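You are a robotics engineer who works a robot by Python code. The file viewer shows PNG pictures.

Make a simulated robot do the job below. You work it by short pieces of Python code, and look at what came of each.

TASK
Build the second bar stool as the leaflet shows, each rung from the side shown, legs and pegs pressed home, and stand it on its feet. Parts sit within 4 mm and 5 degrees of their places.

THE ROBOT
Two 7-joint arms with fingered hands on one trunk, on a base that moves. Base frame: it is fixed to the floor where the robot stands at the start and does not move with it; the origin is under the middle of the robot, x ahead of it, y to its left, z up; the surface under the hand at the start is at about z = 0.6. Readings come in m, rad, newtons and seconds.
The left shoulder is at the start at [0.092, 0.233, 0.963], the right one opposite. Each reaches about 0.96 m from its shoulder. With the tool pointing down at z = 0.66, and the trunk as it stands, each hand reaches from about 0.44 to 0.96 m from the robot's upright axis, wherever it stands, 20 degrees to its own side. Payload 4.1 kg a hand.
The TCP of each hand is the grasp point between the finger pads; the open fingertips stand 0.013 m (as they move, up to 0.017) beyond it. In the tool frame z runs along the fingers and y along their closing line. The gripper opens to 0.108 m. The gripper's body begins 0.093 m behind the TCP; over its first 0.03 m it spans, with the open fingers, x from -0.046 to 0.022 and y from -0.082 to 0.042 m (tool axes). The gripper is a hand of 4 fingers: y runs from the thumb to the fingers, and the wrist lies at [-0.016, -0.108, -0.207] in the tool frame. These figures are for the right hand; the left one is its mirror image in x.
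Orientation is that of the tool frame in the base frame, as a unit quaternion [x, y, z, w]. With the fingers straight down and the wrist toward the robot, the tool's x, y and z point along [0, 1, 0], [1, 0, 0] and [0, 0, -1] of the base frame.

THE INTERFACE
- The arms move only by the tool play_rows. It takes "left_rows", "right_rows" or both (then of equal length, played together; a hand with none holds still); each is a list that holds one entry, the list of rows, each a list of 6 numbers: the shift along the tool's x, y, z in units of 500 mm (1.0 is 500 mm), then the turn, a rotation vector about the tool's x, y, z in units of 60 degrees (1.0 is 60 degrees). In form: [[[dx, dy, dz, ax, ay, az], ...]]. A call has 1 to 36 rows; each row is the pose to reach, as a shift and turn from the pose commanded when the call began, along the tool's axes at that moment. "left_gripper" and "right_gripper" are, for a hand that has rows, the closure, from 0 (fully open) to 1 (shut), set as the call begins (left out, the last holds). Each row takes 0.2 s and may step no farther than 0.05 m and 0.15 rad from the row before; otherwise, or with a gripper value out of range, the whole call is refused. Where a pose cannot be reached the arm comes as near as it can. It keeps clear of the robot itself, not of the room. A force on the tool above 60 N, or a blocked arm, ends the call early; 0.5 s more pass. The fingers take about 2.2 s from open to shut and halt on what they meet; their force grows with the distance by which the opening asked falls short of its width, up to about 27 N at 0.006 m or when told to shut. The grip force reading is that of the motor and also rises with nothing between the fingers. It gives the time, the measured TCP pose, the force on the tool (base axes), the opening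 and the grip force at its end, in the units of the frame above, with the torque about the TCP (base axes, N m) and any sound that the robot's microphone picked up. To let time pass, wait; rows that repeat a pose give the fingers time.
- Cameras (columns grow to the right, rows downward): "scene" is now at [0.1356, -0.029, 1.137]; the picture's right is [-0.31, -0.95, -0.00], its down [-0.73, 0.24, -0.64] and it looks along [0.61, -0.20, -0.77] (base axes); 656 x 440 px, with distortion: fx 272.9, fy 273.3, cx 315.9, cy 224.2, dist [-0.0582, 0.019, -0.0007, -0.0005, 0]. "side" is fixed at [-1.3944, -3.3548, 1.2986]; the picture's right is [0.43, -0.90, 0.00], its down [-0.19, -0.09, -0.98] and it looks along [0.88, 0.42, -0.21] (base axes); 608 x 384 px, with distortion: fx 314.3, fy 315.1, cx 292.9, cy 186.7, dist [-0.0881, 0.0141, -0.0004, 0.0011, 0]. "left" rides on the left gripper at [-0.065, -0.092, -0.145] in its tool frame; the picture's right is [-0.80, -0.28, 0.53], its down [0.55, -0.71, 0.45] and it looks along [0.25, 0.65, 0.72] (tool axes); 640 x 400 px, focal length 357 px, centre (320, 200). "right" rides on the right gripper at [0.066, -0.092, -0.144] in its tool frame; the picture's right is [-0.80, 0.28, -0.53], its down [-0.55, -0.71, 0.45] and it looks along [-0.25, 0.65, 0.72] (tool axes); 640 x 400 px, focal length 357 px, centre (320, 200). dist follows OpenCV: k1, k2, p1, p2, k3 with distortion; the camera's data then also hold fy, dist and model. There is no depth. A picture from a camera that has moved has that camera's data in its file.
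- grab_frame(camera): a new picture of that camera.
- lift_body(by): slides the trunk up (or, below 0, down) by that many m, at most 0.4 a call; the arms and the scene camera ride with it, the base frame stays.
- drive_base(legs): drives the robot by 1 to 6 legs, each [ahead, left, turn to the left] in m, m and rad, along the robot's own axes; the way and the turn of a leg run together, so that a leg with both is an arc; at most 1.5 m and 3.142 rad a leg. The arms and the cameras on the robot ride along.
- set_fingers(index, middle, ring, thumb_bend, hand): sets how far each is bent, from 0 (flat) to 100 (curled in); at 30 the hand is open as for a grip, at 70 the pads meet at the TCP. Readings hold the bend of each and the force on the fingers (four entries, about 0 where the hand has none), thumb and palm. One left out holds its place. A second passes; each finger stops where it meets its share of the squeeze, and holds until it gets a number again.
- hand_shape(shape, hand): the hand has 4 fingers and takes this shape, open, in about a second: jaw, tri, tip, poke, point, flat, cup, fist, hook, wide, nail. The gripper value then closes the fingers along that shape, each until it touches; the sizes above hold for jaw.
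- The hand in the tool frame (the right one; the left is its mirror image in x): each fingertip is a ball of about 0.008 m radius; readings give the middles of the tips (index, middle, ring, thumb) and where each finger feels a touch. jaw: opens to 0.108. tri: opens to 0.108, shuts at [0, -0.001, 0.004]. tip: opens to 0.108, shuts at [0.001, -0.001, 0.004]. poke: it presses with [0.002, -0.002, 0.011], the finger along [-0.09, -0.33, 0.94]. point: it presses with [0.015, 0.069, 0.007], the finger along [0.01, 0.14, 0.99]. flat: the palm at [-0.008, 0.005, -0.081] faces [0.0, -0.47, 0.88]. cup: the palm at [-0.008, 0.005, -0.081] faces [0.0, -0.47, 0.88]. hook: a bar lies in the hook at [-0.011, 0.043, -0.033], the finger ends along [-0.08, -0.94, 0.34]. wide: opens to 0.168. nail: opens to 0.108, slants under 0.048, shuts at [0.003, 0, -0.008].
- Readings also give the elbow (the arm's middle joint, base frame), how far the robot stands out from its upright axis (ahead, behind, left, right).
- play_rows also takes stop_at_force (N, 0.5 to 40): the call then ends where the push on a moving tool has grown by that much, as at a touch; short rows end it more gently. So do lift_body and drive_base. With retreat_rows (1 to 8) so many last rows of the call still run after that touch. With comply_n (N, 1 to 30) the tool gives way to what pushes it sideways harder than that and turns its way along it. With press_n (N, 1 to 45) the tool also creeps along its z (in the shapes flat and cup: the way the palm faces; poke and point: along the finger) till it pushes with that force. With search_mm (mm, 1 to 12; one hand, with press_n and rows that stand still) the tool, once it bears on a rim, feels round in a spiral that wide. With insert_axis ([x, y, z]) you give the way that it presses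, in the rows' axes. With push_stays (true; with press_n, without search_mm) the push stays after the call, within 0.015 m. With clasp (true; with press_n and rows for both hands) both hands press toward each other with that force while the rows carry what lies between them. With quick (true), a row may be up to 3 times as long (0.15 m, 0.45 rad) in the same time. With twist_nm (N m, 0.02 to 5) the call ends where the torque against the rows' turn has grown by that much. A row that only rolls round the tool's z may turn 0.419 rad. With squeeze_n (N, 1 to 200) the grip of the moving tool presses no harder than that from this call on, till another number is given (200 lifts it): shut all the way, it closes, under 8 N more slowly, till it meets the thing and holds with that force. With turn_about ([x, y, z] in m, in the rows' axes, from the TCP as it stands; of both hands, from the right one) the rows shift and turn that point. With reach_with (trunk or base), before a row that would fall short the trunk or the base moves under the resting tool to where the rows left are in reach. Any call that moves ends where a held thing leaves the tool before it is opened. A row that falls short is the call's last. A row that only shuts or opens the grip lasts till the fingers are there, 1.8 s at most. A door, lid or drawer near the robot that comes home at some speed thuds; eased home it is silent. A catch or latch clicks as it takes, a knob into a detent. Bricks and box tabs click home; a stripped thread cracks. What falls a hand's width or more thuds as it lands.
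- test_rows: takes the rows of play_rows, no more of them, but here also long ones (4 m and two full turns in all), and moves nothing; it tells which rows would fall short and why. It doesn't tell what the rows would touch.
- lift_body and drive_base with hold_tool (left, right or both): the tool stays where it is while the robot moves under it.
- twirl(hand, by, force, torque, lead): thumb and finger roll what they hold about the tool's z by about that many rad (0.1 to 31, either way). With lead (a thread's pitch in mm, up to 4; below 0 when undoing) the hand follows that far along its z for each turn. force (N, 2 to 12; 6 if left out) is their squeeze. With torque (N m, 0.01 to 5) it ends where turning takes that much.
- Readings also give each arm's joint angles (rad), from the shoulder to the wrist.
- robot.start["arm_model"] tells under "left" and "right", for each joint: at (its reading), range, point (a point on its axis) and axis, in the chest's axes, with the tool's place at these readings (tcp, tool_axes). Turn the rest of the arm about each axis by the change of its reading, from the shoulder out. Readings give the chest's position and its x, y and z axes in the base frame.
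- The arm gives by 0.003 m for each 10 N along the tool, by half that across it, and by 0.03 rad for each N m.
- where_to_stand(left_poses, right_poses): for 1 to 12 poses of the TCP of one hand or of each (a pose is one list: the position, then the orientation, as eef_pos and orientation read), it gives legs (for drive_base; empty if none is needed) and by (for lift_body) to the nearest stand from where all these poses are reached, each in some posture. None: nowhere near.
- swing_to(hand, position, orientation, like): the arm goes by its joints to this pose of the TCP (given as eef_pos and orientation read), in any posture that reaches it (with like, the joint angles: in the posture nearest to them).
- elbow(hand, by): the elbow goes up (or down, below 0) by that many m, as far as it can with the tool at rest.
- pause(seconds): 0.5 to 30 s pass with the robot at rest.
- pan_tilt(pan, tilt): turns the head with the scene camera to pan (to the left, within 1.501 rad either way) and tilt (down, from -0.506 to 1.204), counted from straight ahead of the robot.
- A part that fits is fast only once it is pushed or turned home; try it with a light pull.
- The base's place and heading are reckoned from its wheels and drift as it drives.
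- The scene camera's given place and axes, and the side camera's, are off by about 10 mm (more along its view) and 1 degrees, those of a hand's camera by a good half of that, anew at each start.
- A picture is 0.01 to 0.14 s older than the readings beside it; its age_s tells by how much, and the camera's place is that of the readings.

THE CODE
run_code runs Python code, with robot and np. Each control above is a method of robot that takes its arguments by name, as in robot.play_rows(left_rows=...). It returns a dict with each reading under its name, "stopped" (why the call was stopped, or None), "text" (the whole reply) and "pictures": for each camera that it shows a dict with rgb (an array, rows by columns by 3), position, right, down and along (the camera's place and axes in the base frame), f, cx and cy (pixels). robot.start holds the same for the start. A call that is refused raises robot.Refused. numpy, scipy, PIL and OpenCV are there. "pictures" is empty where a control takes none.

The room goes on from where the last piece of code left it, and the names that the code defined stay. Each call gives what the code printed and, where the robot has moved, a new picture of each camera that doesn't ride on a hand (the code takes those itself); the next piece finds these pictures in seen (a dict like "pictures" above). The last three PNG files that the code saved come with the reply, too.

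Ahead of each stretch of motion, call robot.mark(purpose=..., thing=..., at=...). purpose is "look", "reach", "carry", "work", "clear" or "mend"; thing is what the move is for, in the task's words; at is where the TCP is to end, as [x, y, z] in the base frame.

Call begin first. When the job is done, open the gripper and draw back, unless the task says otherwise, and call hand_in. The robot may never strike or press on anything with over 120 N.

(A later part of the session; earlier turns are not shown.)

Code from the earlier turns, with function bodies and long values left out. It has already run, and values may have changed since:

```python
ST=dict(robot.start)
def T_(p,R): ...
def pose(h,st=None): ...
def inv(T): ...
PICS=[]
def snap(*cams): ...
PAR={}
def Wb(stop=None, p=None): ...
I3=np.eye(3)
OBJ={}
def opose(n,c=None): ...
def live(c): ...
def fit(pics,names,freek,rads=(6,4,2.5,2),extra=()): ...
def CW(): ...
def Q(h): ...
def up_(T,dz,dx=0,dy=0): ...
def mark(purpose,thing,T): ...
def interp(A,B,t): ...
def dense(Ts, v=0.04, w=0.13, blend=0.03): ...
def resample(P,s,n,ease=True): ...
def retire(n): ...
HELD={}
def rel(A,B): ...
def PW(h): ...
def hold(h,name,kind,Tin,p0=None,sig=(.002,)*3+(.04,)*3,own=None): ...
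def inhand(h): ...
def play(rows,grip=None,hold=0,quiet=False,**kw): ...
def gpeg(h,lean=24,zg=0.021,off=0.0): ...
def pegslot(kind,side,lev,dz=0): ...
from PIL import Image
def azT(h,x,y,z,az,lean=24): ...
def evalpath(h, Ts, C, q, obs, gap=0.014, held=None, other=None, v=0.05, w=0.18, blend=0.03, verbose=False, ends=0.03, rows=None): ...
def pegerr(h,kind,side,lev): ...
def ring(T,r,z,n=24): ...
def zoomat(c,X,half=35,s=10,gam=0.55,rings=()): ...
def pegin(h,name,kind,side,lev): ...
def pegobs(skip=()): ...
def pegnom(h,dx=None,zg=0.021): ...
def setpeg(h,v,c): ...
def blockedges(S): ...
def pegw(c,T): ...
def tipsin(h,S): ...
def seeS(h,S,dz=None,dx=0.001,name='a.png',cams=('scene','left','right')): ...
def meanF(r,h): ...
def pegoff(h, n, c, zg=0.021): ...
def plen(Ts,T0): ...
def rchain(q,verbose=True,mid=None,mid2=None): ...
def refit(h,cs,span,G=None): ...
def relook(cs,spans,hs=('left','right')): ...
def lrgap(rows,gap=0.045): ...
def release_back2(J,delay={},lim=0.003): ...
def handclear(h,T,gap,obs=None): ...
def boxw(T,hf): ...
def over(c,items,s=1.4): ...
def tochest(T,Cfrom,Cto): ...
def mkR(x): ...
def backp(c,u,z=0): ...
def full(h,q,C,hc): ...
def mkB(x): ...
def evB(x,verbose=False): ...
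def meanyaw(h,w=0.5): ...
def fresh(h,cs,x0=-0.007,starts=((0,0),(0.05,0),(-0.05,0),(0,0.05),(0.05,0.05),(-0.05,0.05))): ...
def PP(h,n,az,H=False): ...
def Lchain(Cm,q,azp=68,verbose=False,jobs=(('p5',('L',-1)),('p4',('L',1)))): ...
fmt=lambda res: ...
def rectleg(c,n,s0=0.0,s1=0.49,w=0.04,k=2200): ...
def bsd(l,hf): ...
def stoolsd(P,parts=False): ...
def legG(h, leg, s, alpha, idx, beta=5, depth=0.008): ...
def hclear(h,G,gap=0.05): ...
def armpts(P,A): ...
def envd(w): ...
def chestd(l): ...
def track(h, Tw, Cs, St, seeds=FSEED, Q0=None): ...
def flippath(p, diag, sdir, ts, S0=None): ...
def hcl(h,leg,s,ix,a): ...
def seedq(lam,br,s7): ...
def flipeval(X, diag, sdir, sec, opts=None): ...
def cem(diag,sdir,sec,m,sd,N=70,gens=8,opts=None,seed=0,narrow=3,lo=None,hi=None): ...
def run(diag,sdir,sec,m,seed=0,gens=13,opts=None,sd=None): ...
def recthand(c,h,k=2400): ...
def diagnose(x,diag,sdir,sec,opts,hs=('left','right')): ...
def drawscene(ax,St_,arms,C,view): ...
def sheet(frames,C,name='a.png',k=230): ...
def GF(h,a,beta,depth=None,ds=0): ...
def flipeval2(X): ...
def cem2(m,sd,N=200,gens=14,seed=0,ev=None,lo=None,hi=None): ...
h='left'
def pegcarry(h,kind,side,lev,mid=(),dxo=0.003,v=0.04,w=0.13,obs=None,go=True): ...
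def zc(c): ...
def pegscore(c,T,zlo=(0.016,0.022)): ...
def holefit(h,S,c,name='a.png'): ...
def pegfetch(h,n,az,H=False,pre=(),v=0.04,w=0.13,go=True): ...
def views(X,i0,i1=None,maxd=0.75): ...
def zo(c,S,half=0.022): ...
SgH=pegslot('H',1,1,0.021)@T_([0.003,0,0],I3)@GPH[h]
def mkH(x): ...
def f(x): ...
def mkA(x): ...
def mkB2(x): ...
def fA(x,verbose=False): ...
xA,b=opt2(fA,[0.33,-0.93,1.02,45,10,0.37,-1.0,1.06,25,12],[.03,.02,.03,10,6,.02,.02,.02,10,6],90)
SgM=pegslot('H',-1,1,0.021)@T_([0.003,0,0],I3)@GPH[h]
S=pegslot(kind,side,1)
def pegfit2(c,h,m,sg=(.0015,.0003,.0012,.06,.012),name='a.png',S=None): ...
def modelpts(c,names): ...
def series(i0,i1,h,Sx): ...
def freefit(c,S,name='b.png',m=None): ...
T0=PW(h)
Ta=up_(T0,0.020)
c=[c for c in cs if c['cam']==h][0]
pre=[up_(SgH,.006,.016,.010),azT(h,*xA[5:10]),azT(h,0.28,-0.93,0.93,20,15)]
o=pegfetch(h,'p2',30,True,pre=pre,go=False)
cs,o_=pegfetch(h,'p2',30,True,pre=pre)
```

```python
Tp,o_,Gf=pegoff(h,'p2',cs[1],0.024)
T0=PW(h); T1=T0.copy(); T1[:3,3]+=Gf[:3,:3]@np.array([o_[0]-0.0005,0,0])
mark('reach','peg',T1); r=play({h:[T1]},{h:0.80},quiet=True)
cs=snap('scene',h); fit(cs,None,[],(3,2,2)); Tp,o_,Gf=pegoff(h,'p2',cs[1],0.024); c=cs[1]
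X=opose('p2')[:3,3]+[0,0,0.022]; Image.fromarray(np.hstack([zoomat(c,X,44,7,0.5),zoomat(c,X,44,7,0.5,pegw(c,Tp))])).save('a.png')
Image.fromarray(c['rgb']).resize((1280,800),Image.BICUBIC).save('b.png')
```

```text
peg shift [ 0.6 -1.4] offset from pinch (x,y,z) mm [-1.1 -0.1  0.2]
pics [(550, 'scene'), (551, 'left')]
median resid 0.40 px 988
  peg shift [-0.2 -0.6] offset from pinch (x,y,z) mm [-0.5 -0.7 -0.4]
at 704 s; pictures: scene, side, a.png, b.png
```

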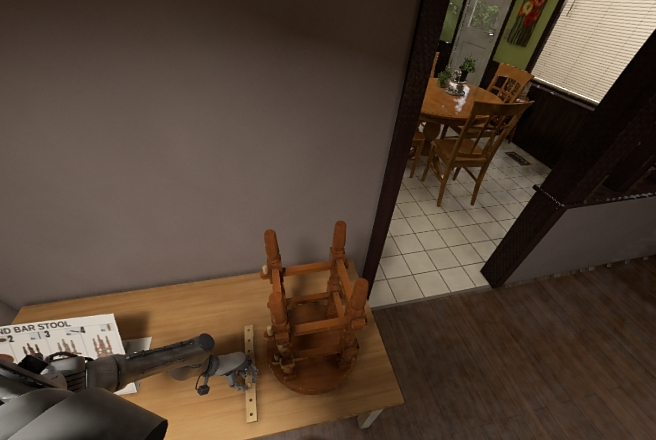

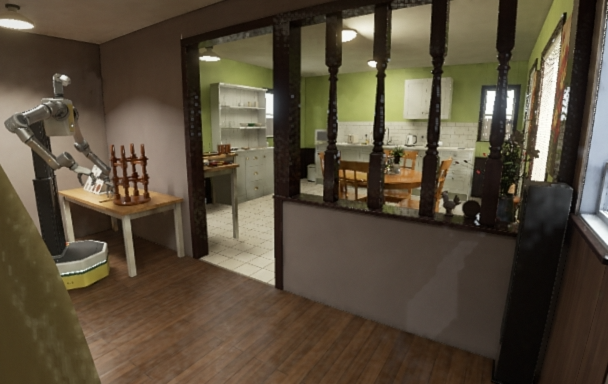

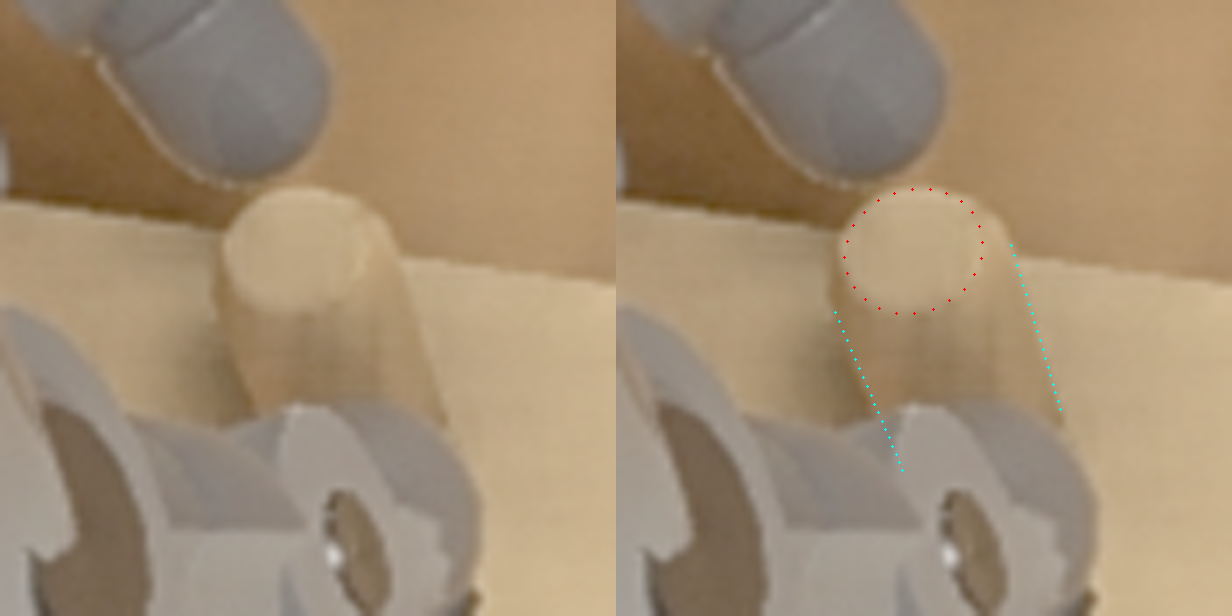

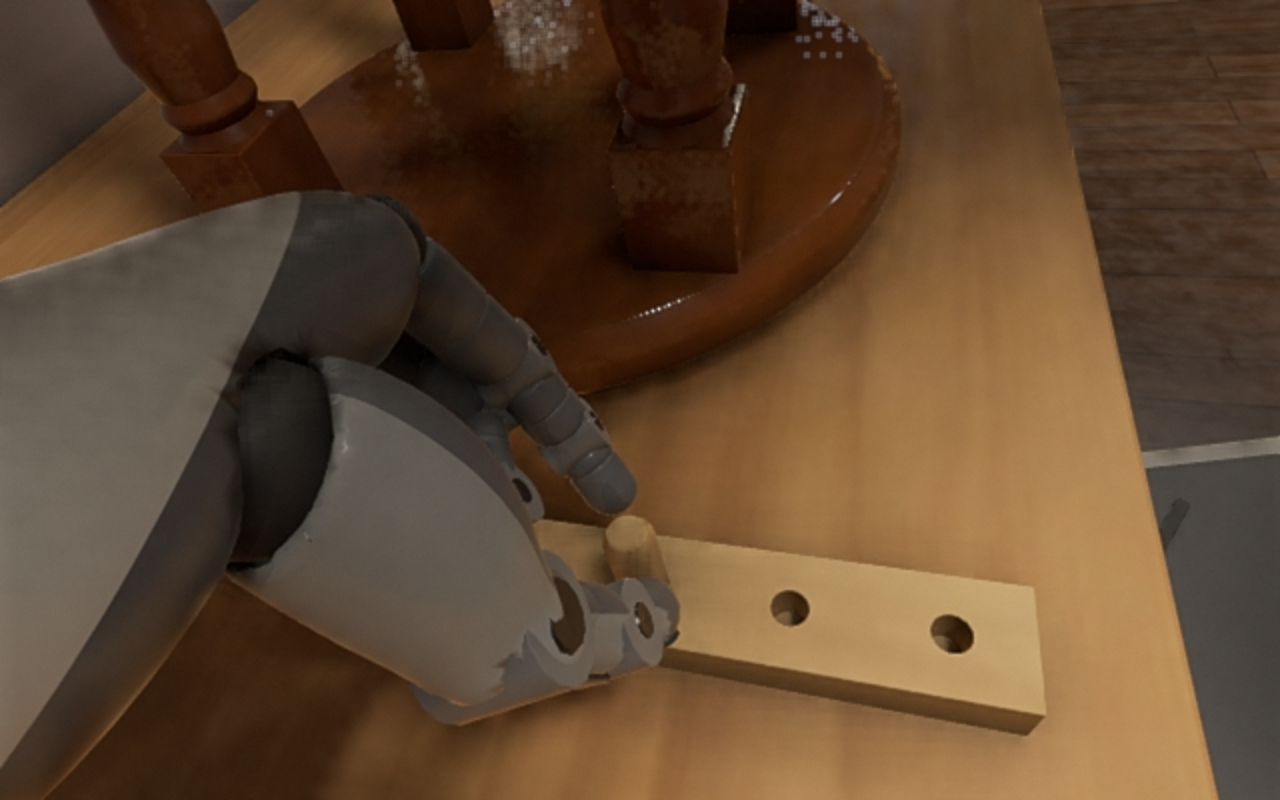

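```python
kind,side='H',-1; S=pegslot(kind,side,1)
T0=PW(h); T1=T0.copy(); T1[:3,3]+=Gf[:3,:3]@np.array([-0.0009,-0.0003,0])
Sg=S@T_([0.002,0,0.021],I3)@gpeg(h,24,0.024,0); print(rel(Sg,SgM))
mid=[azT(h,0.28,-0.93,0.93,20,15),azT(h,0.39,-1.0,1.07,20,15),azT(h,0.39,-1.15,1.07,3,20),up_(SgM,.006,.025,.02)]
Ts=[up_(T1,0.05)]+mid+[Sg]
D=dense([up_(T1,0.016)]+Ts,0.045,0.13,0.025); n=int(np.ceil(D[1][-1]+1.5)); rowsC=[up_(T1,0.006),up_(T1,0.016)]+resample(D[0],D[1],n,True)
hp=(np.array([(inv(gpeg(h,24,0.024,0))@np.array([0,0,z,1]))[:3] for z in(-0.008,0.006,0.02)]),np.array([.005,.007,.007]))
o=evalpath(h,None,CW(),Q(h),pegobs(('p2',)),gap=0.014,verbose=True,rows=rowsC,held=hp); print(o['where'])
```

```text
[ 0.91  0.   -0.41  0.    0.    0.  ]
  l n21 m0.63 e0.0002 q6max-0.11 dq0.16 slack0.001 [ 1.12  0.76 -1.19  1.26  2.04 -0.98 -0.49] {'L+1-1': (0.001, 0, 21), 'H-1': (0.008, 36, 21), 'strip': (-0.013, 36, 0), 'table': (0.005, 36, 0)}
(0, 'strip', 0, 0.015)
at 704 s; pictures: none, as the robot has not moved
```

```python
mark('reach','peg',T1)
r=play({h:[T1]},{h:1.0},hold=3,squeeze_n=9)
assert 0.006<ST[h+'_finger_gap']<0.016
Gp=pegnom(h,None,0.024); retire('p2'); hold(h,'p2','peg',Gp)
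T0n=PW(h); Dl=T0n@inv(T1)
rows=[ (interp(Dl@T,T,min(1,i/6))) for i,T in enumerate(rowsC)]
mark('carry','peg',Sg); r=play({h:rows})
cs=snap('scene','left','right'); c=cs[1]; OBJ[HELD[h]]['p1']=cs[0]['id']; fit(cs,[n for n in live(c) if not n.startswith('h_')],[],(3,2,2))
v=pegfit2(c,h,[0.0005,0,0.024,0,0]); tipsin(h,S); print(ST[h+'_touch'])
```

```text
t 706.6 stopped: None base [-0.0479, -0.6305, -0.729] chest z 1.4181
  left [0.3897, -0.6188, 0.6438] F [-0.1, 0.0, -0.4] M [0.0, -0.01, -0.01] gap 0.0079 grip 8.8 ff [8.3, 0.1, 0.1, 0.0, 8.4, 0.0] q [0.035, 0.744, -0.853, 1.227, 2.018, -0.407, -1.075]
  err left [ 0.7  3.7  1.3  0.1  1.7 -4.3]
['left_mean force: [-0.01, 0.13, -0.2]', 'right_mean force: [0.09, 0.03, 0.11]']
  dx from touch 3.7
t 712.0 stopped: None base [-0.0479, -0.6305, -0.729] chest z 1.4202
  left [0.5415, -0.9841, 1.051] F [0.8, -0.2, 0.3] M [0.0, 0.01, 0.01] gap 0.0086 grip 9.2 ff [8.5, 0.0, 0.0, 0.1, 8.6, 0.1] q [1.15, 0.777, -1.244, 1.274, 2.091, -0.944, -0.503]
  err left [-1.7  1.3  1.  -2.4  0.9 -2.2]
[]
pics [(552, 'scene'), (553, 'left'), (554, 'right')]
median resid 0.39 px 1290
  pegfit2 dx 1.9 dy -0.7 z 22.2 pivot -1.7 roll -0.2
  tips [[3.5, -13.9, 44.9], [4.5, 10.6, 45.3]] mid [ 4.  -1.6 45.1]
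[[-0.0003, 0.0074, 0.0033], None, None, [0.0013, -0.0072, 0.0031]]
at 712 s; pictures: scene, side, a.png
```

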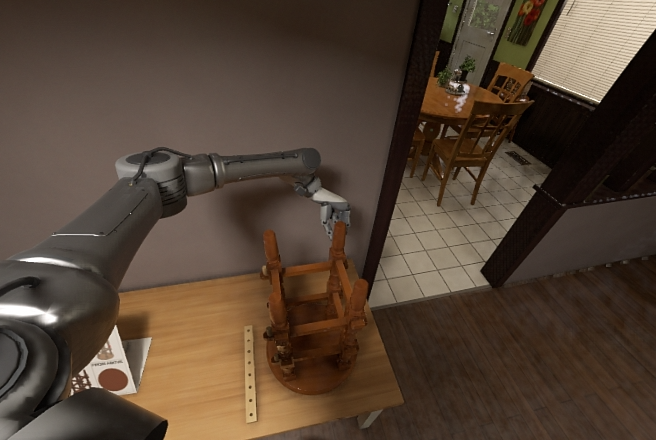

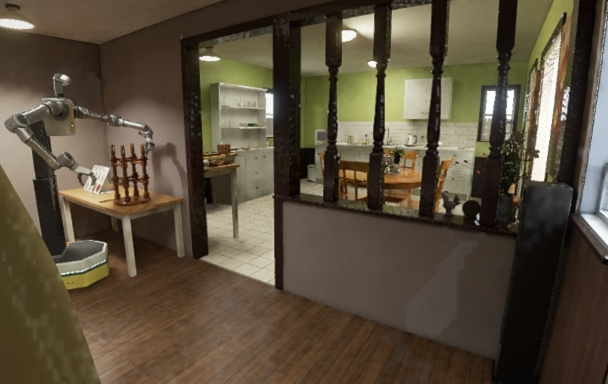

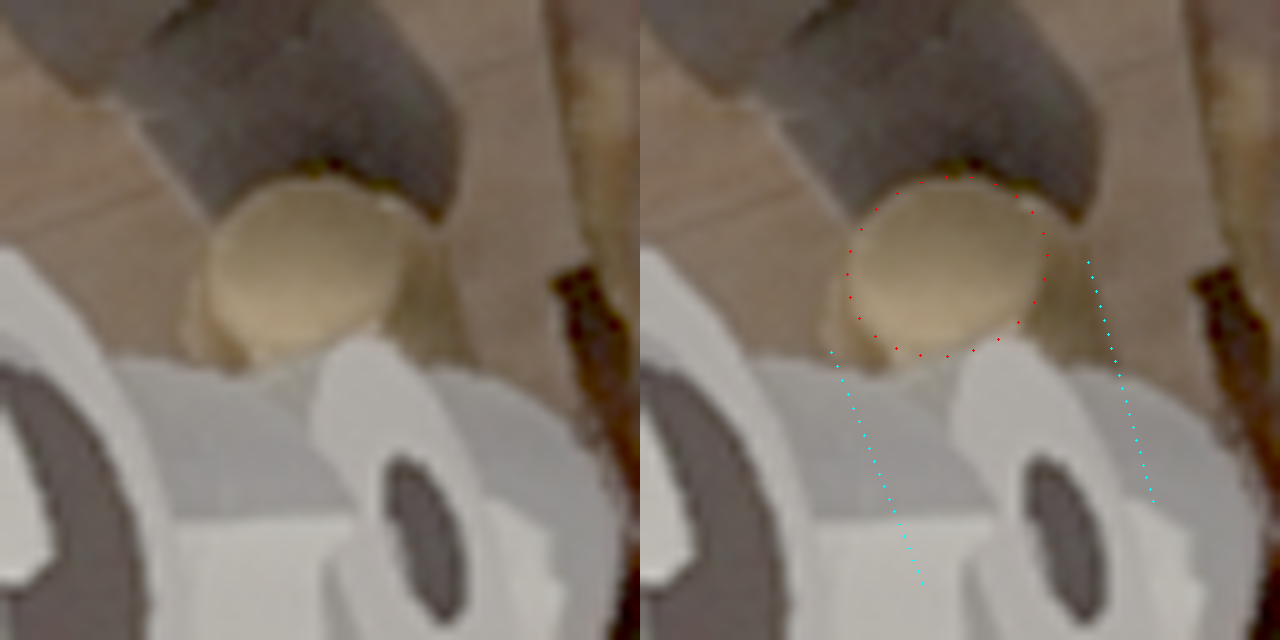

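```python
setpeg(h,(1.9,-0.4,22.8,-1.0),c); A=pegerr(h,kind,side,1); Tw=PW(h)@inhand(h)
X=S[:3,3]+[0,0,0.015]
Image.fromarray(np.hstack([zoomat(c,X,56,6,0.5),zoomat(c,X,56,6,0.5,pegw(c,Tw)+[(ring(S,.0045,0),(255,0,0)),(blockedges(S),(0,255,0))])])).save('a.png')
Image.fromarray(c['rgb']).resize((1280,800),Image.BICUBIC).save('b.png')
_=pegnom(h,None,0.024)
print({k:np.round(np.array(PAR[k])*1000,2) for k in PAR if k.startswith('d') and ('H' in k or 'L' in k)})
```

```text
peg: tip [ 6.4 -2.1 11.3] underside [ 6.2 -2.  22.3] tilt x,y [-0.9  0.1]
  dx from touch 2.6
{'dL+0': array([ 0.66, -0.64,  0.33]), 'dH+0': array([0.89, 0.18, 0.02]), 'dH-0': array([ 0.31, -0.28,  0.1 ]), 'dL-0': array([ 0.44, -0.23, -0.21]), 'dPL-0': array([-0.14, -0.27,  1.19]), 'dPH-0': array([-0.51, -0.05,  0.94]), 'dPL+0': array([ 0.38, -0.03,  0.19]), 'dPH+0': array([-0.82,  0.02,  1.55]), 'dL+1': array([ 0.1 , -0.85, -0.46]), 'dH-1': array([ 0.31,  0.32, -0.64]), 'dH+1': array([-0.13,  0.81, -0.78]), 'dL-1': array([ 0.62, -0.32, -0.3 ]), 'dPL-1': array([-0.68, -0.06, -0.33]), 'dPL+1': array([0.49, 0.02, 2.34]), 'dPH+1': array([0., 0., 0.])}
at 712 s; pictures: a.png, b.png
```

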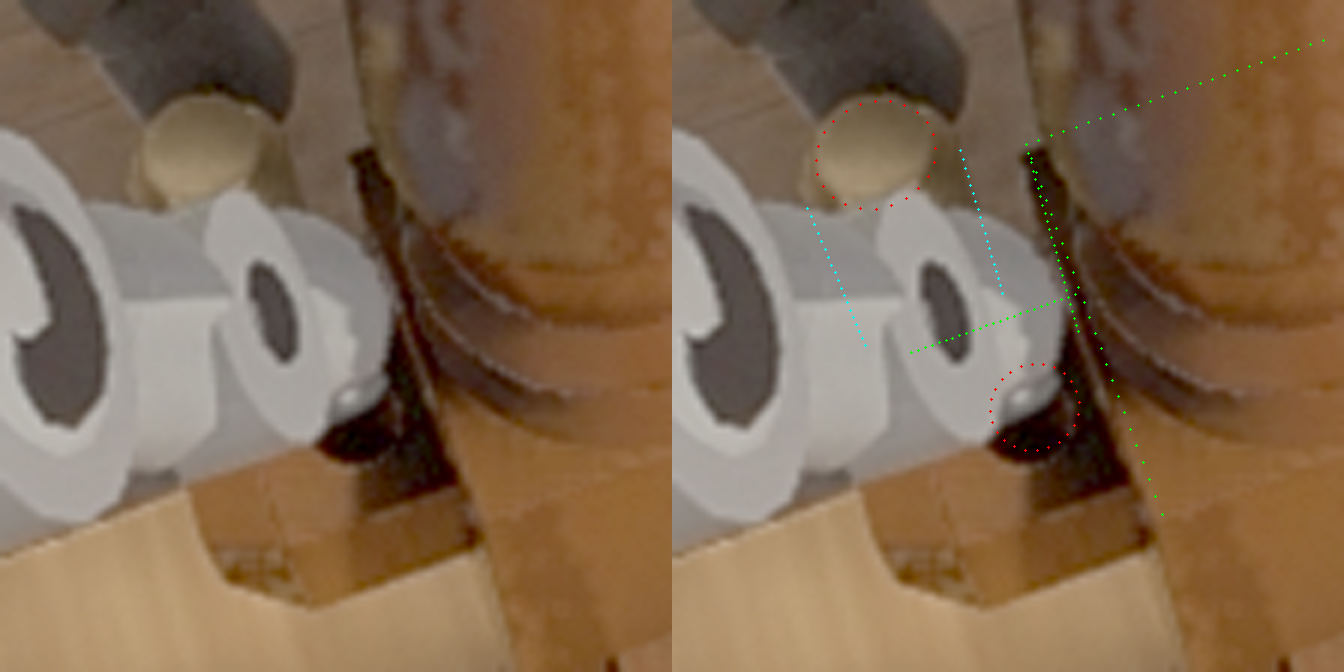

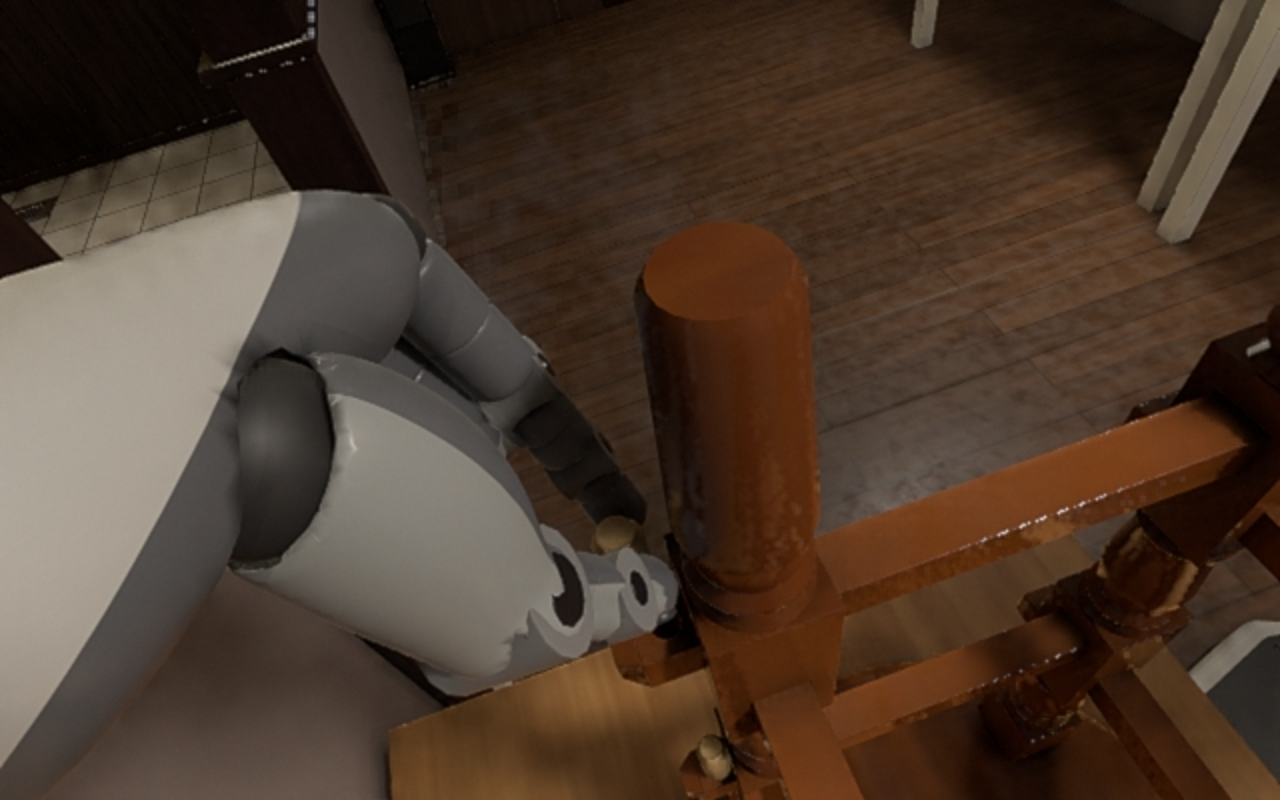

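```python
T0=PW(h); T1=T0.copy(); T1[:3,3]+=S[:3,:3]@np.array([-0.0057,0.0025,-0.0058])
mark('carry','peg',T1); r=play({h:[interp(T0,T1,0.6),T1]},quiet=True); print(ST[h+'_ft_force'])
cs=snap('scene','left','right'); c=cs[1]; OBJ[HELD[h]]['p1']=cs[0]['id']; fit(cs,[n for n in live(c) if not n.startswith('h_')],[],(3,2,2))
v=pegfit2(c,h,[0.002,-0.0003,0.0228,0,0],name='b.png'); tipsin(h,S); _=pegnom(h,None,0.024)
setpeg(h,(v[0]*1e3,v[1]*1e3,v[2]*1e3,np.degrees(v[3])*0.6),c); A=pegerr(h,kind,side,1); Tw=PW(h)@inhand(h)
Image.fromarray(np.hstack([zoomat(c,X,56,6,0.5),zoomat(c,X,56,6,0.5,pegw(c,Tw)+[(ring(S,.0045,0),(255,0,0)),(blockedges(S),(0,255,0))])])).save('a.png')
```

```text
[-0.3, 0.5, 1.0]
pics [(555, 'scene'), (556, 'left'), (557, 'right')]
median resid 0.38 px 1288
  pegfit2 dx 1.6 dy -0.4 z 21.6 pivot -0.6 roll -0.2
  tips [[-3.6, -11.0, 38.2], [-2.6, 13.5, 38.7]] mid [-3.1  1.2 38.4]
  dx from touch 3.9
  peg: tip [-1.4  0.8  5.8] underside [-1.4  0.8 16.8] tilt x,y [-0.3  0. ]
at 713 s; pictures: scene, side, b.png, a.png
```

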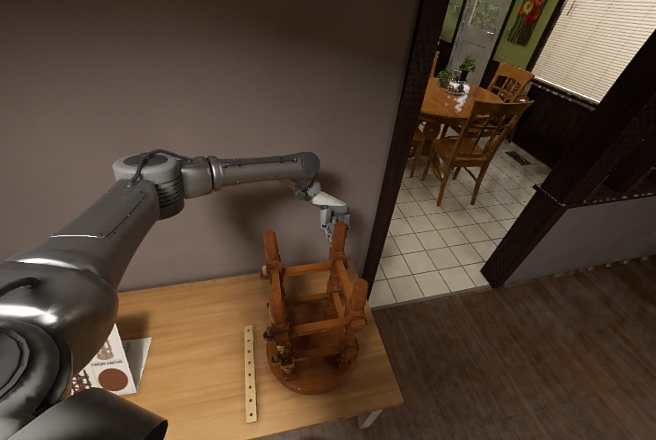

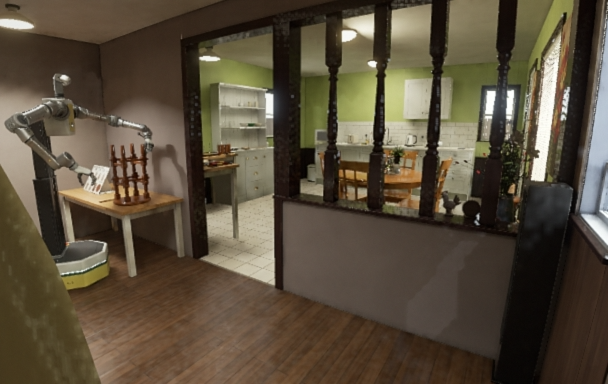

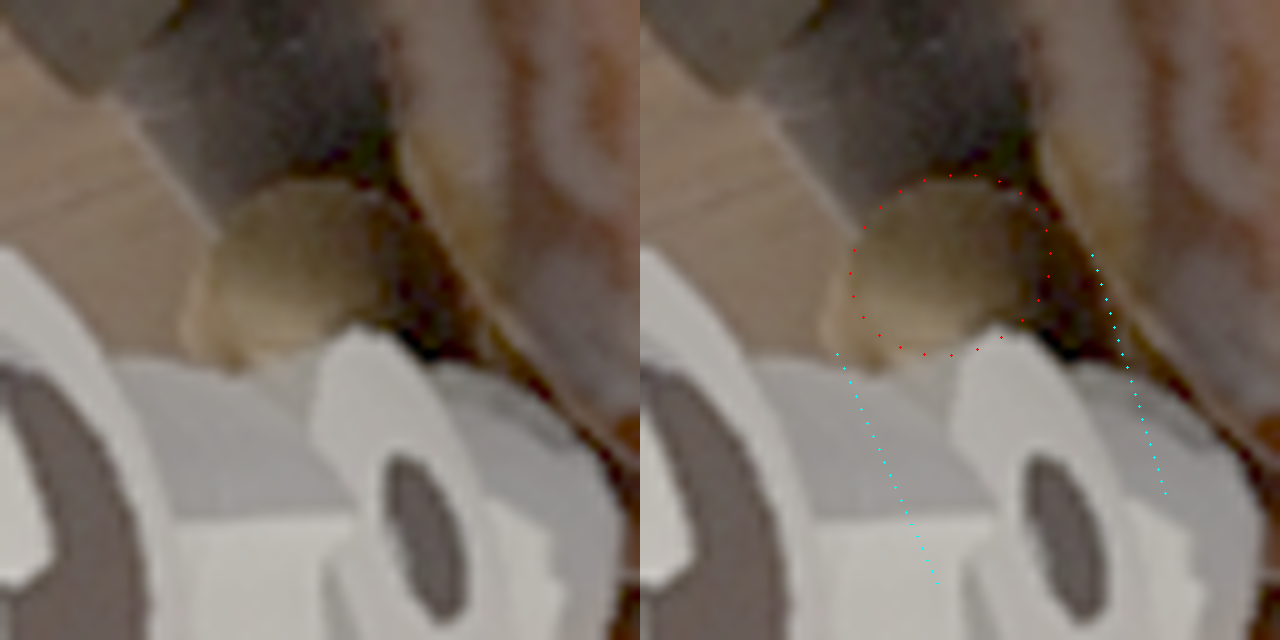

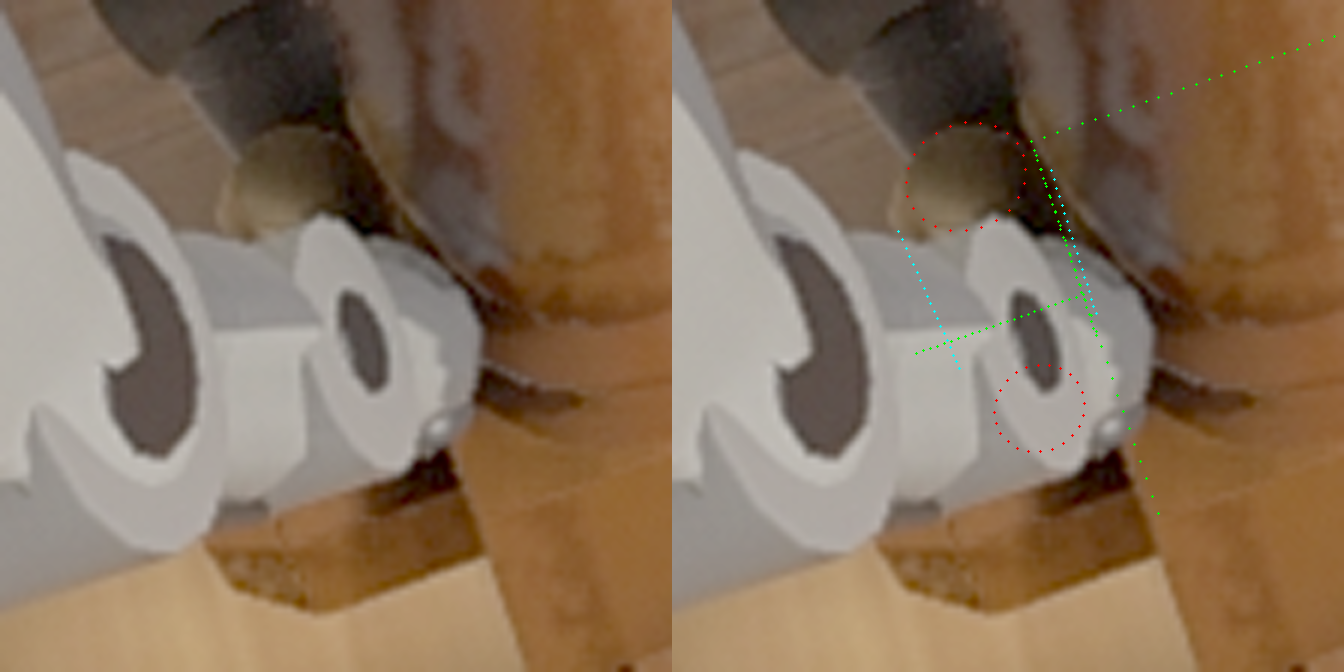

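```python
T0=PW(h); P0=pose(h); T1=T0.copy(); T1[:3,3]+=S[:3,:3]@np.array([0.0017,-0.0001,-0.0025])
mark('carry','peg',T1); r=play({h:[T1]},quiet=True); print(ST[h+'_ft_force'])
d=(Wb()[:3,:3]@(pose(h)[:3,3]-P0[:3,3]))@S[:3,:3]; print('moved',(d*1000).round(1))
```

```text
[-0.1, 0.7, 3.7]
moved [ 2.4 -0.2 -0.4]
at 714 s; pictures: scene, side
```

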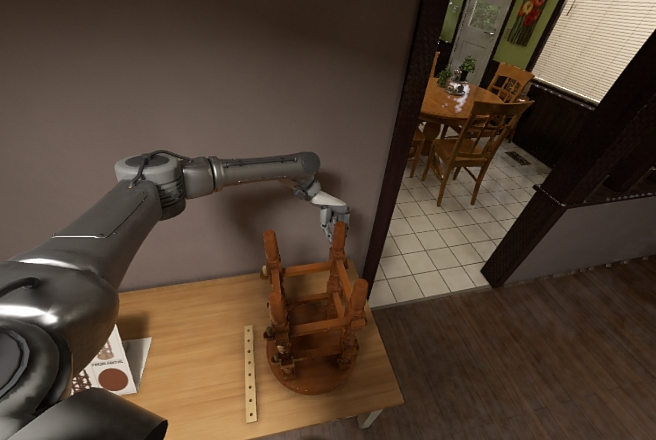

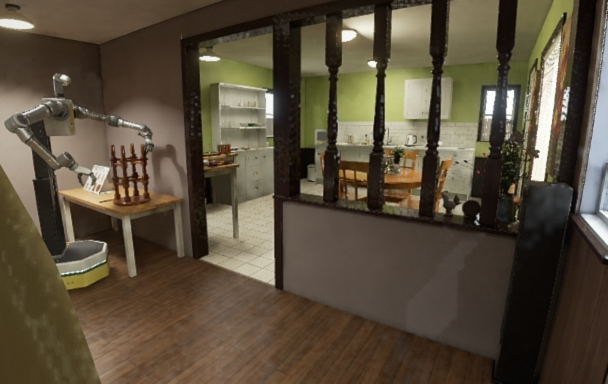

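```python
cs=snap('scene','left','right'); c=cs[1]; OBJ[HELD[h]]['p1']=cs[0]['id']; fit(cs,[n for n in live(c) if not n.startswith('h_')],[],(3,2,2))
print(ST[h+'_ft_force'],ST[h+'_moment'],ST[h+'_finger forces'],ST[h+'_touch'])
v=pegfit2(c,h,[0.002,-0.0003,0.023,0,0],name='b.png'); tipsin(h,S); _=pegnom(h,None,0.024)
setpeg(h,(v[0]*1e3,v[1]*1e3,v[2]*1e3,np.degrees(v[3])*0.6),c); A=pegerr(h,kind,side,1); Tw=PW(h)@inhand(h)
Image.fromarray(np.hstack([zoomat(c,X,56,6,0.5),zoomat(c,X,56,6,0.5,pegw(c,Tw)+[(ring(S,.0045,0),(255,0,0)),(blockedges(S),(0,255,0))])])).save('a.png')
c2=cs[2]; Image.fromarray(c2['rgb']).save('c.png')
```

```text
pics [(558, 'scene'), (559, 'left'), (560, 'right')]
median resid 0.39 px 1318
[-0.1, 0.7, 3.7] [0.01, 0.02, -0.02] [8.6, 0.0, 0.0, 0.0, 9.4, 0.0] [[0.0, 0.0064, 0.0019], None, None, [0.0011, -0.0076, 0.0027]]
  pegfit2 dx 2.5 dy -0.5 z 21.7 pivot -0.3 roll -0.2
  tips [[-1.9, -11.9, 37.6], [-0.9, 12.6, 38.0]] mid [-1.4  0.4 37.8]
  dx from touch 3.5
  peg: tip [ 1.1 -0.2  5.1] underside [ 1.1 -0.2 16.1] tilt x,y [-0.1  0.1]
at 714 s; pictures: b.png, a.png, c.png
```

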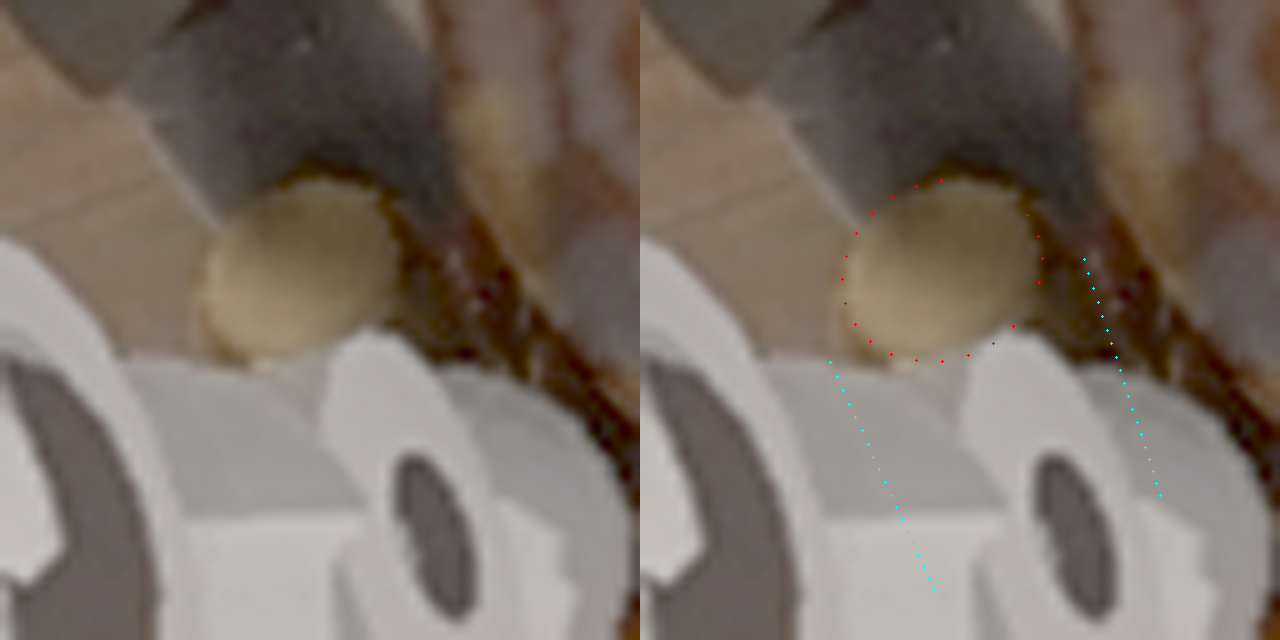

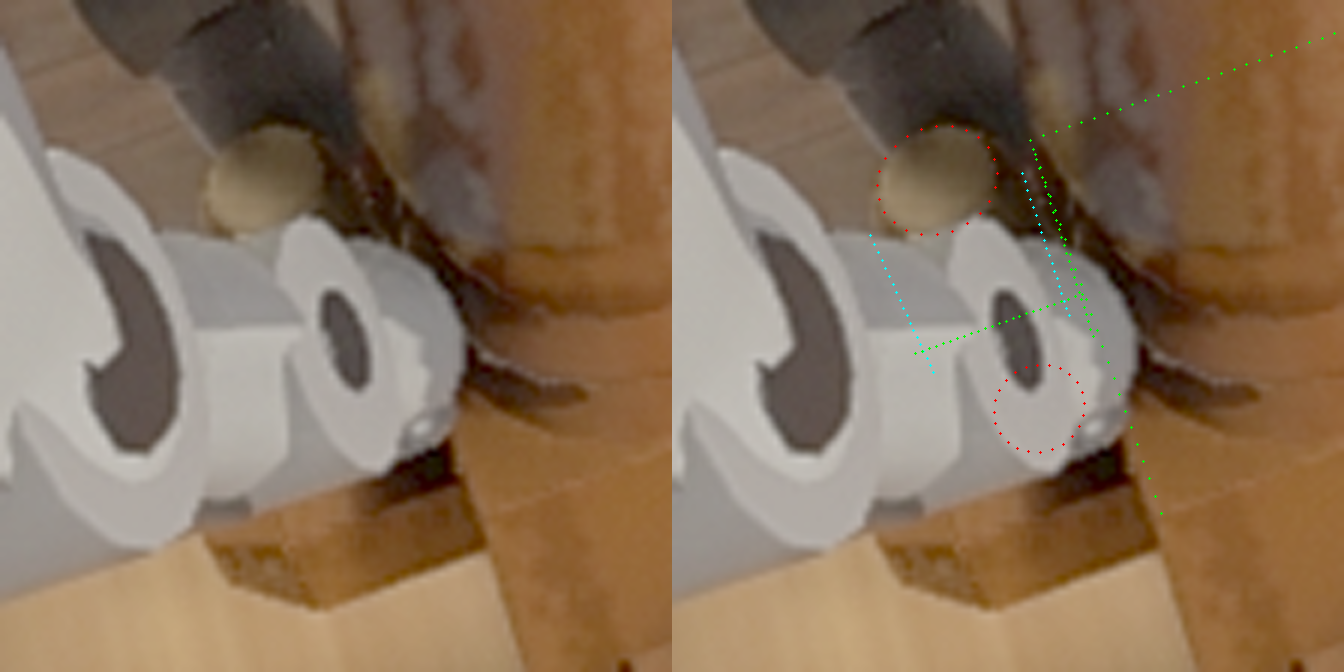

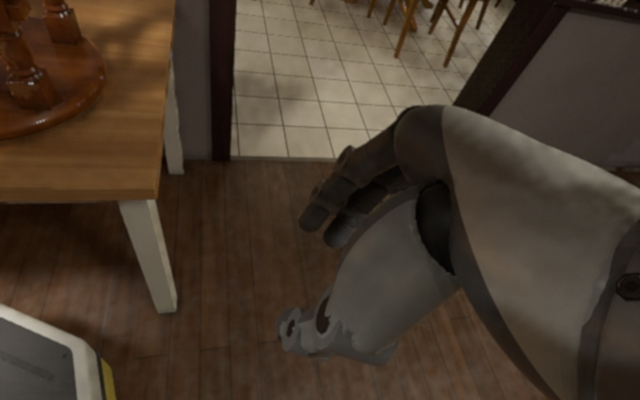

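```python
ims=[]
for i in (553,556,559):
    im=PICS[i]['rgb'][250:298,286:334].astype(float); im=np.clip((im/255)**0.75*1.25,0,1)*255
    I=np.array(Image.fromarray(im.astype(np.uint8)).resize((480,480),Image.BICUBIC)); I[::60,:,1]=255; I[:,::60,1]=255; ims.append(I)
Image.fromarray(np.hstack(ims)).save('a.png')
for piv in (0,0.03,0.06):
    v=pegfit2(PICS[559],h,[0.002,-0.0003,0.0235,piv,0],sg=(.0015,.0003,.0007,.005,.012),name='b.png')
print(PICS[553]['st'][h+'_fingertips'],PICS[556]['st'][h+'_fingertips'],PICS[559]['st'][h+'_fingertips'])
```

```text
pegfit2 dx 2.5 dy -0.6 z 22.3 pivot -0.2 roll 0.7
  pegfit2 dx 2.4 dy -0.7 z 22.2 pivot 1.6 roll 0.7
  pegfit2 dx 2.2 dy -0.8 z 22.1 pivot 3.2 roll 0.1
[[-0.001, 0.0111, 0.0043], [0.01, -0.0022, -0.0634], [0.0284, -0.0039, -0.0707], [-0.0003, -0.0134, 0.0034]] [[-0.001, 0.0111, 0.0043], [0.01, -0.0022, -0.0634], [0.0284, -0.0039, -0.0707], [-0.0003, -0.0134, 0.0034]] [[-0.001, 0.0111, 0.0043], [0.01, -0.0022, -0.0634], [0.0284, -0.0039, -0.0707], [-0.0003, -0.0134, 0.0034]]
at 714 s; pictures: a.png, b.png
```

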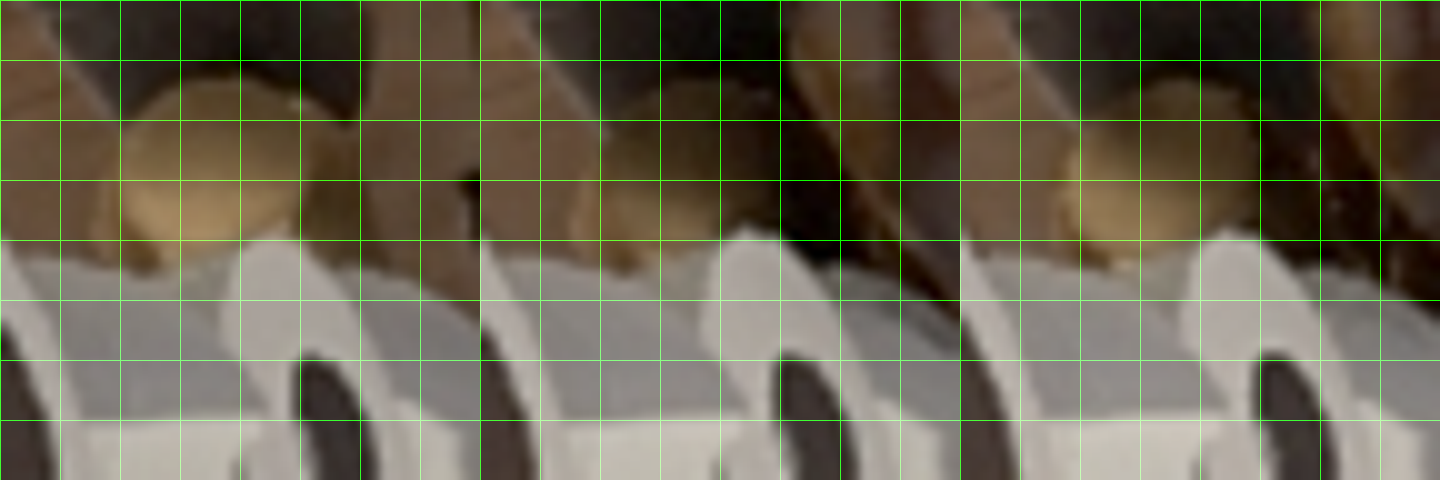

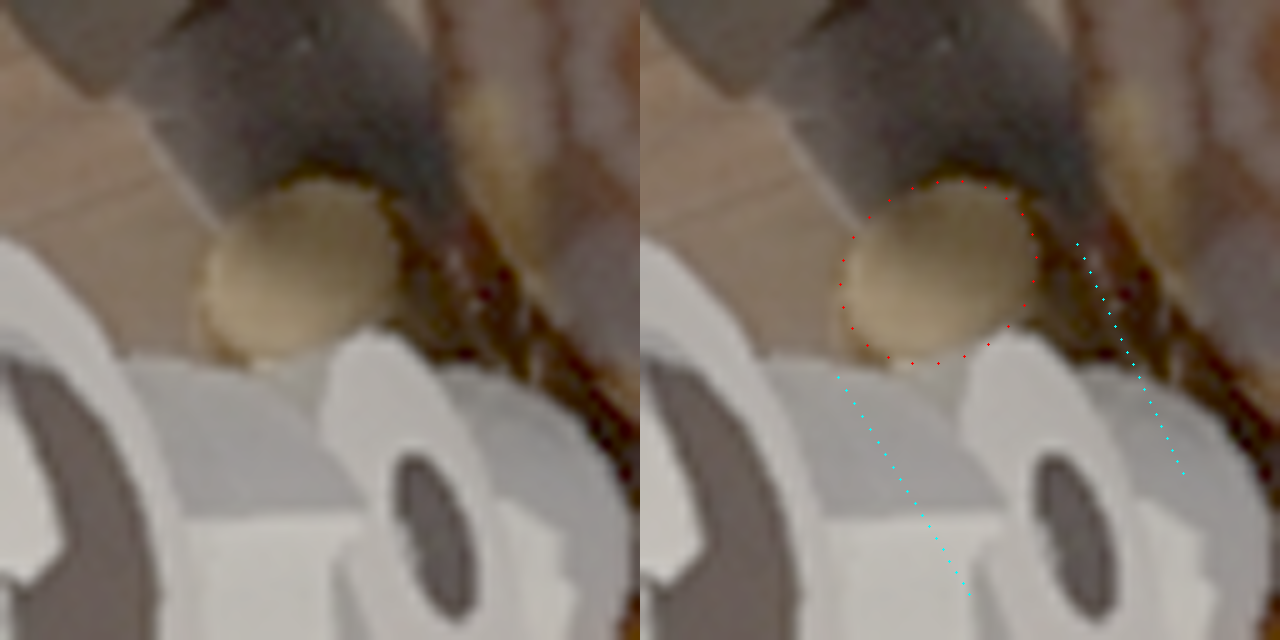

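```python
T0=PW(h); P0=pose(h)
def sh(T,x,y,z): T=T.copy(); T[:3,3]+=S[:3,:3]@np.array([x,y,z])/1000; return T
rows=[sh(T0,0.3,0,3.2),sh(T0,2.2,0.4,3.2),sh(T0,2.3,0.5,1.0),sh(T0,2.3,0.5,-1.0),sh(T0,2.3,0.5,-3.0),sh(T0,2.0,0.5,-5.0),sh(T0,1.2,0.5,-7.0)]
mark('mend','peg: off the leg block, into its hole',rows[-1]); r=play({h:rows},stop_at_force=3.0)
d=(Wb()[:3,:3]@(pose(h)[:3,3]-P0[:3,3]))@S[:3,:3]; print('moved',(d*1000).round(1))
cs,m=seeS(h,S,0.007); c=[c for c in cs if c['cam']==h][0]; print(ST[h+'_touch'])
print(PAR['rung'],PAR['leg'] if 'leg' in PAR else None, blockedges(S)[:1])
```

```text
t 715.8 stopped: stopped in row 7 (left hand): the force on the tool changed by as much as was asked; the commanded pose now lies on the row's line, as far along as the tool got base [-0.0479, -0.6304, -0.729] chest z 1.4202
  left [0.5376, -0.979, 1.0374] F [-0.6, 0.1, -0.4] M [0.0, 0.02, -0.01] gap 0.0072 grip 8.9 ff [8.5, 0.0, 0.0, 0.0, 8.5, 0.0] q [1.124, 0.773, -1.239, 1.279, 2.075, -0.934, -0.51]
  err left [ 0.6 -2.1  0.4 -2.6  1.3 -4. ]
["stopped in row 7 (left hand): the force on the tool changed by as much as was asked; the commanded pose now lies on the row's line, as far along as the tool got"]
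moved [-0.7  1.5 -6.4]
pics [(561, 'scene'), (562, 'left'), (563, 'right')]
median resid 0.42 px 1300
  tips [[-1.6, -12.1, 30.4], [0.2, 11.8, 30.4]] mid [-0.7 -0.2 30.4]
[[0.0001, 0.0074, 0.0037], None, None, [0.0018, -0.0064, 0.0026]]
[0.0199 0.0194 0.2435 0.2333 0.0048 0.0141 0.0311 0.0186 0.0082 0.0105] [0.0394 0.0209 0.0233 0.049  0.1267 0.212  0.1747 0.1513 0.1874 0.0207] [[ 0.3297 -1.2883  1.0186]]
at 716 s; pictures: scene, side, a.png
```

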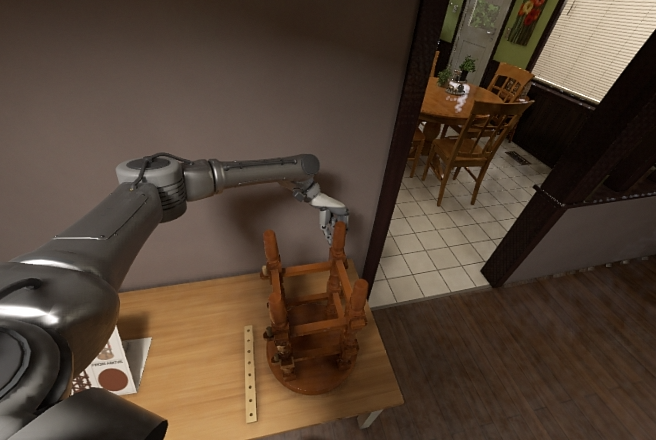

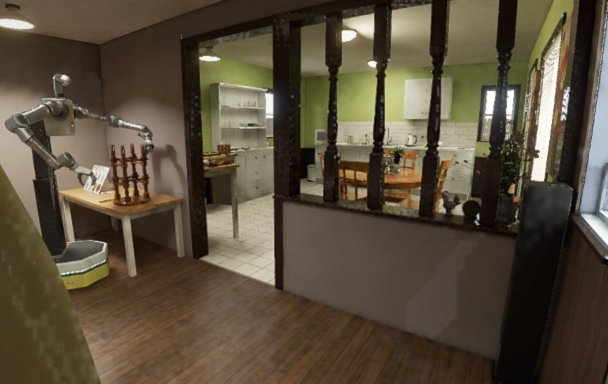

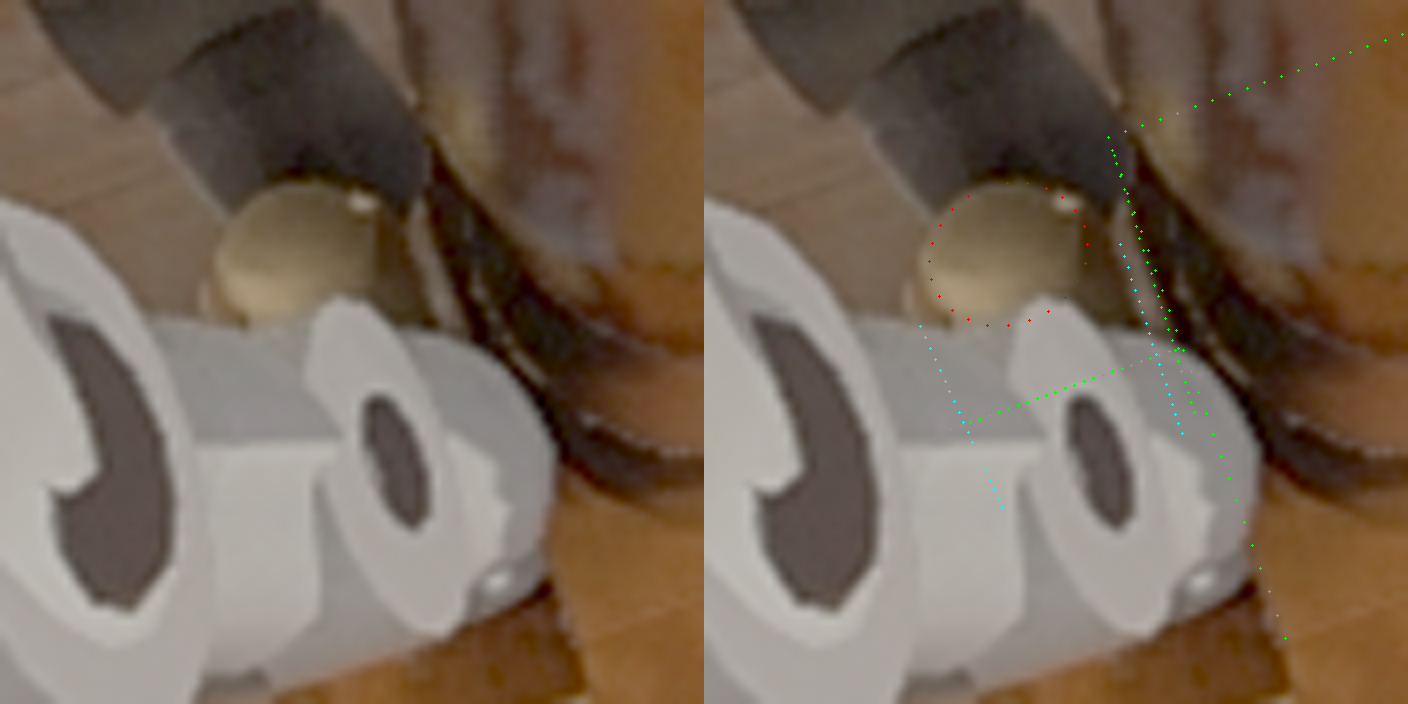

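```python
T0=PW(h); P0=pose(h)
rows=[sh(T0,0.3*min(1,i/3),0,-14.0*i/6) for i in range(1,7)]
mark('work','peg home',sh(T0,0,0,-7.5)); r=play({h:rows},{h:1.0},hold=2,squeeze_n=14); F=meanF(r,h)
d=(Wb()[:3,:3]@(pose(h)[:3,3]-P0[:3,3]))@S[:3,:3]; print('moved',(d*1000).round(1))
if 'heard: snap' in r['text']:
    T0=PW(h); mark('work','light pull on the peg',up_(T0,0.002))
    n=int(np.ceil((F[2]/2.0+3.5)/0.9)); r=play({h:[up_(T0,0.0009*i) for i in range(1,n+1)]},{h:1.0},stop_at_force=float(F[2]+1.2),squeeze_n=10); print(n)
    d=(Wb()[:3,:3]@(pose(h)[:3,3]-P0[:3,3]))@S[:3,:3]; print('moved',(d*1000).round(1))
cs,m=seeS(h,S,0.0); c=[c for c in cs if c['cam']==h][0]; print(ST[h+'_touch'])
```

```text
t 717.9 stopped: None base [-0.0479, -0.6304, -0.729] chest z 1.4198
  left [0.5392, -0.9804, 1.0312] F [-1.0, 1.1, 10.3] M [0.03, 0.07, -0.01] gap 0.0095 grip 13.9 ff [16.3, 0.1, 0.0, 0.0, 17.5, 0.0] q [1.112, 0.754, -1.23, 1.248, 2.072, -0.939, -0.527]
  err left [-1.4 -0.5 -7.7 -0.1  0.5 -7.2]
['left_mean force: [-0.37, 1.44, 11.43]', 'right_mean force: [0.08, 0.22, -0.19]']
moved [ 1.9 -1.  -6.2]
pics [(564, 'scene'), (565, 'left'), (566, 'right')]
median resid 0.40 px 1285
  tips [[-0.6, -10.9, 24.9], [1.0, 12.1, 24.9]] mid [ 0.2  0.6 24.9]
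[[0.0002, 0.0066, 0.0041], None, None, [-0.0008, -0.0071, 0.0042]]
at 718 s; pictures: scene, side, a.png
```

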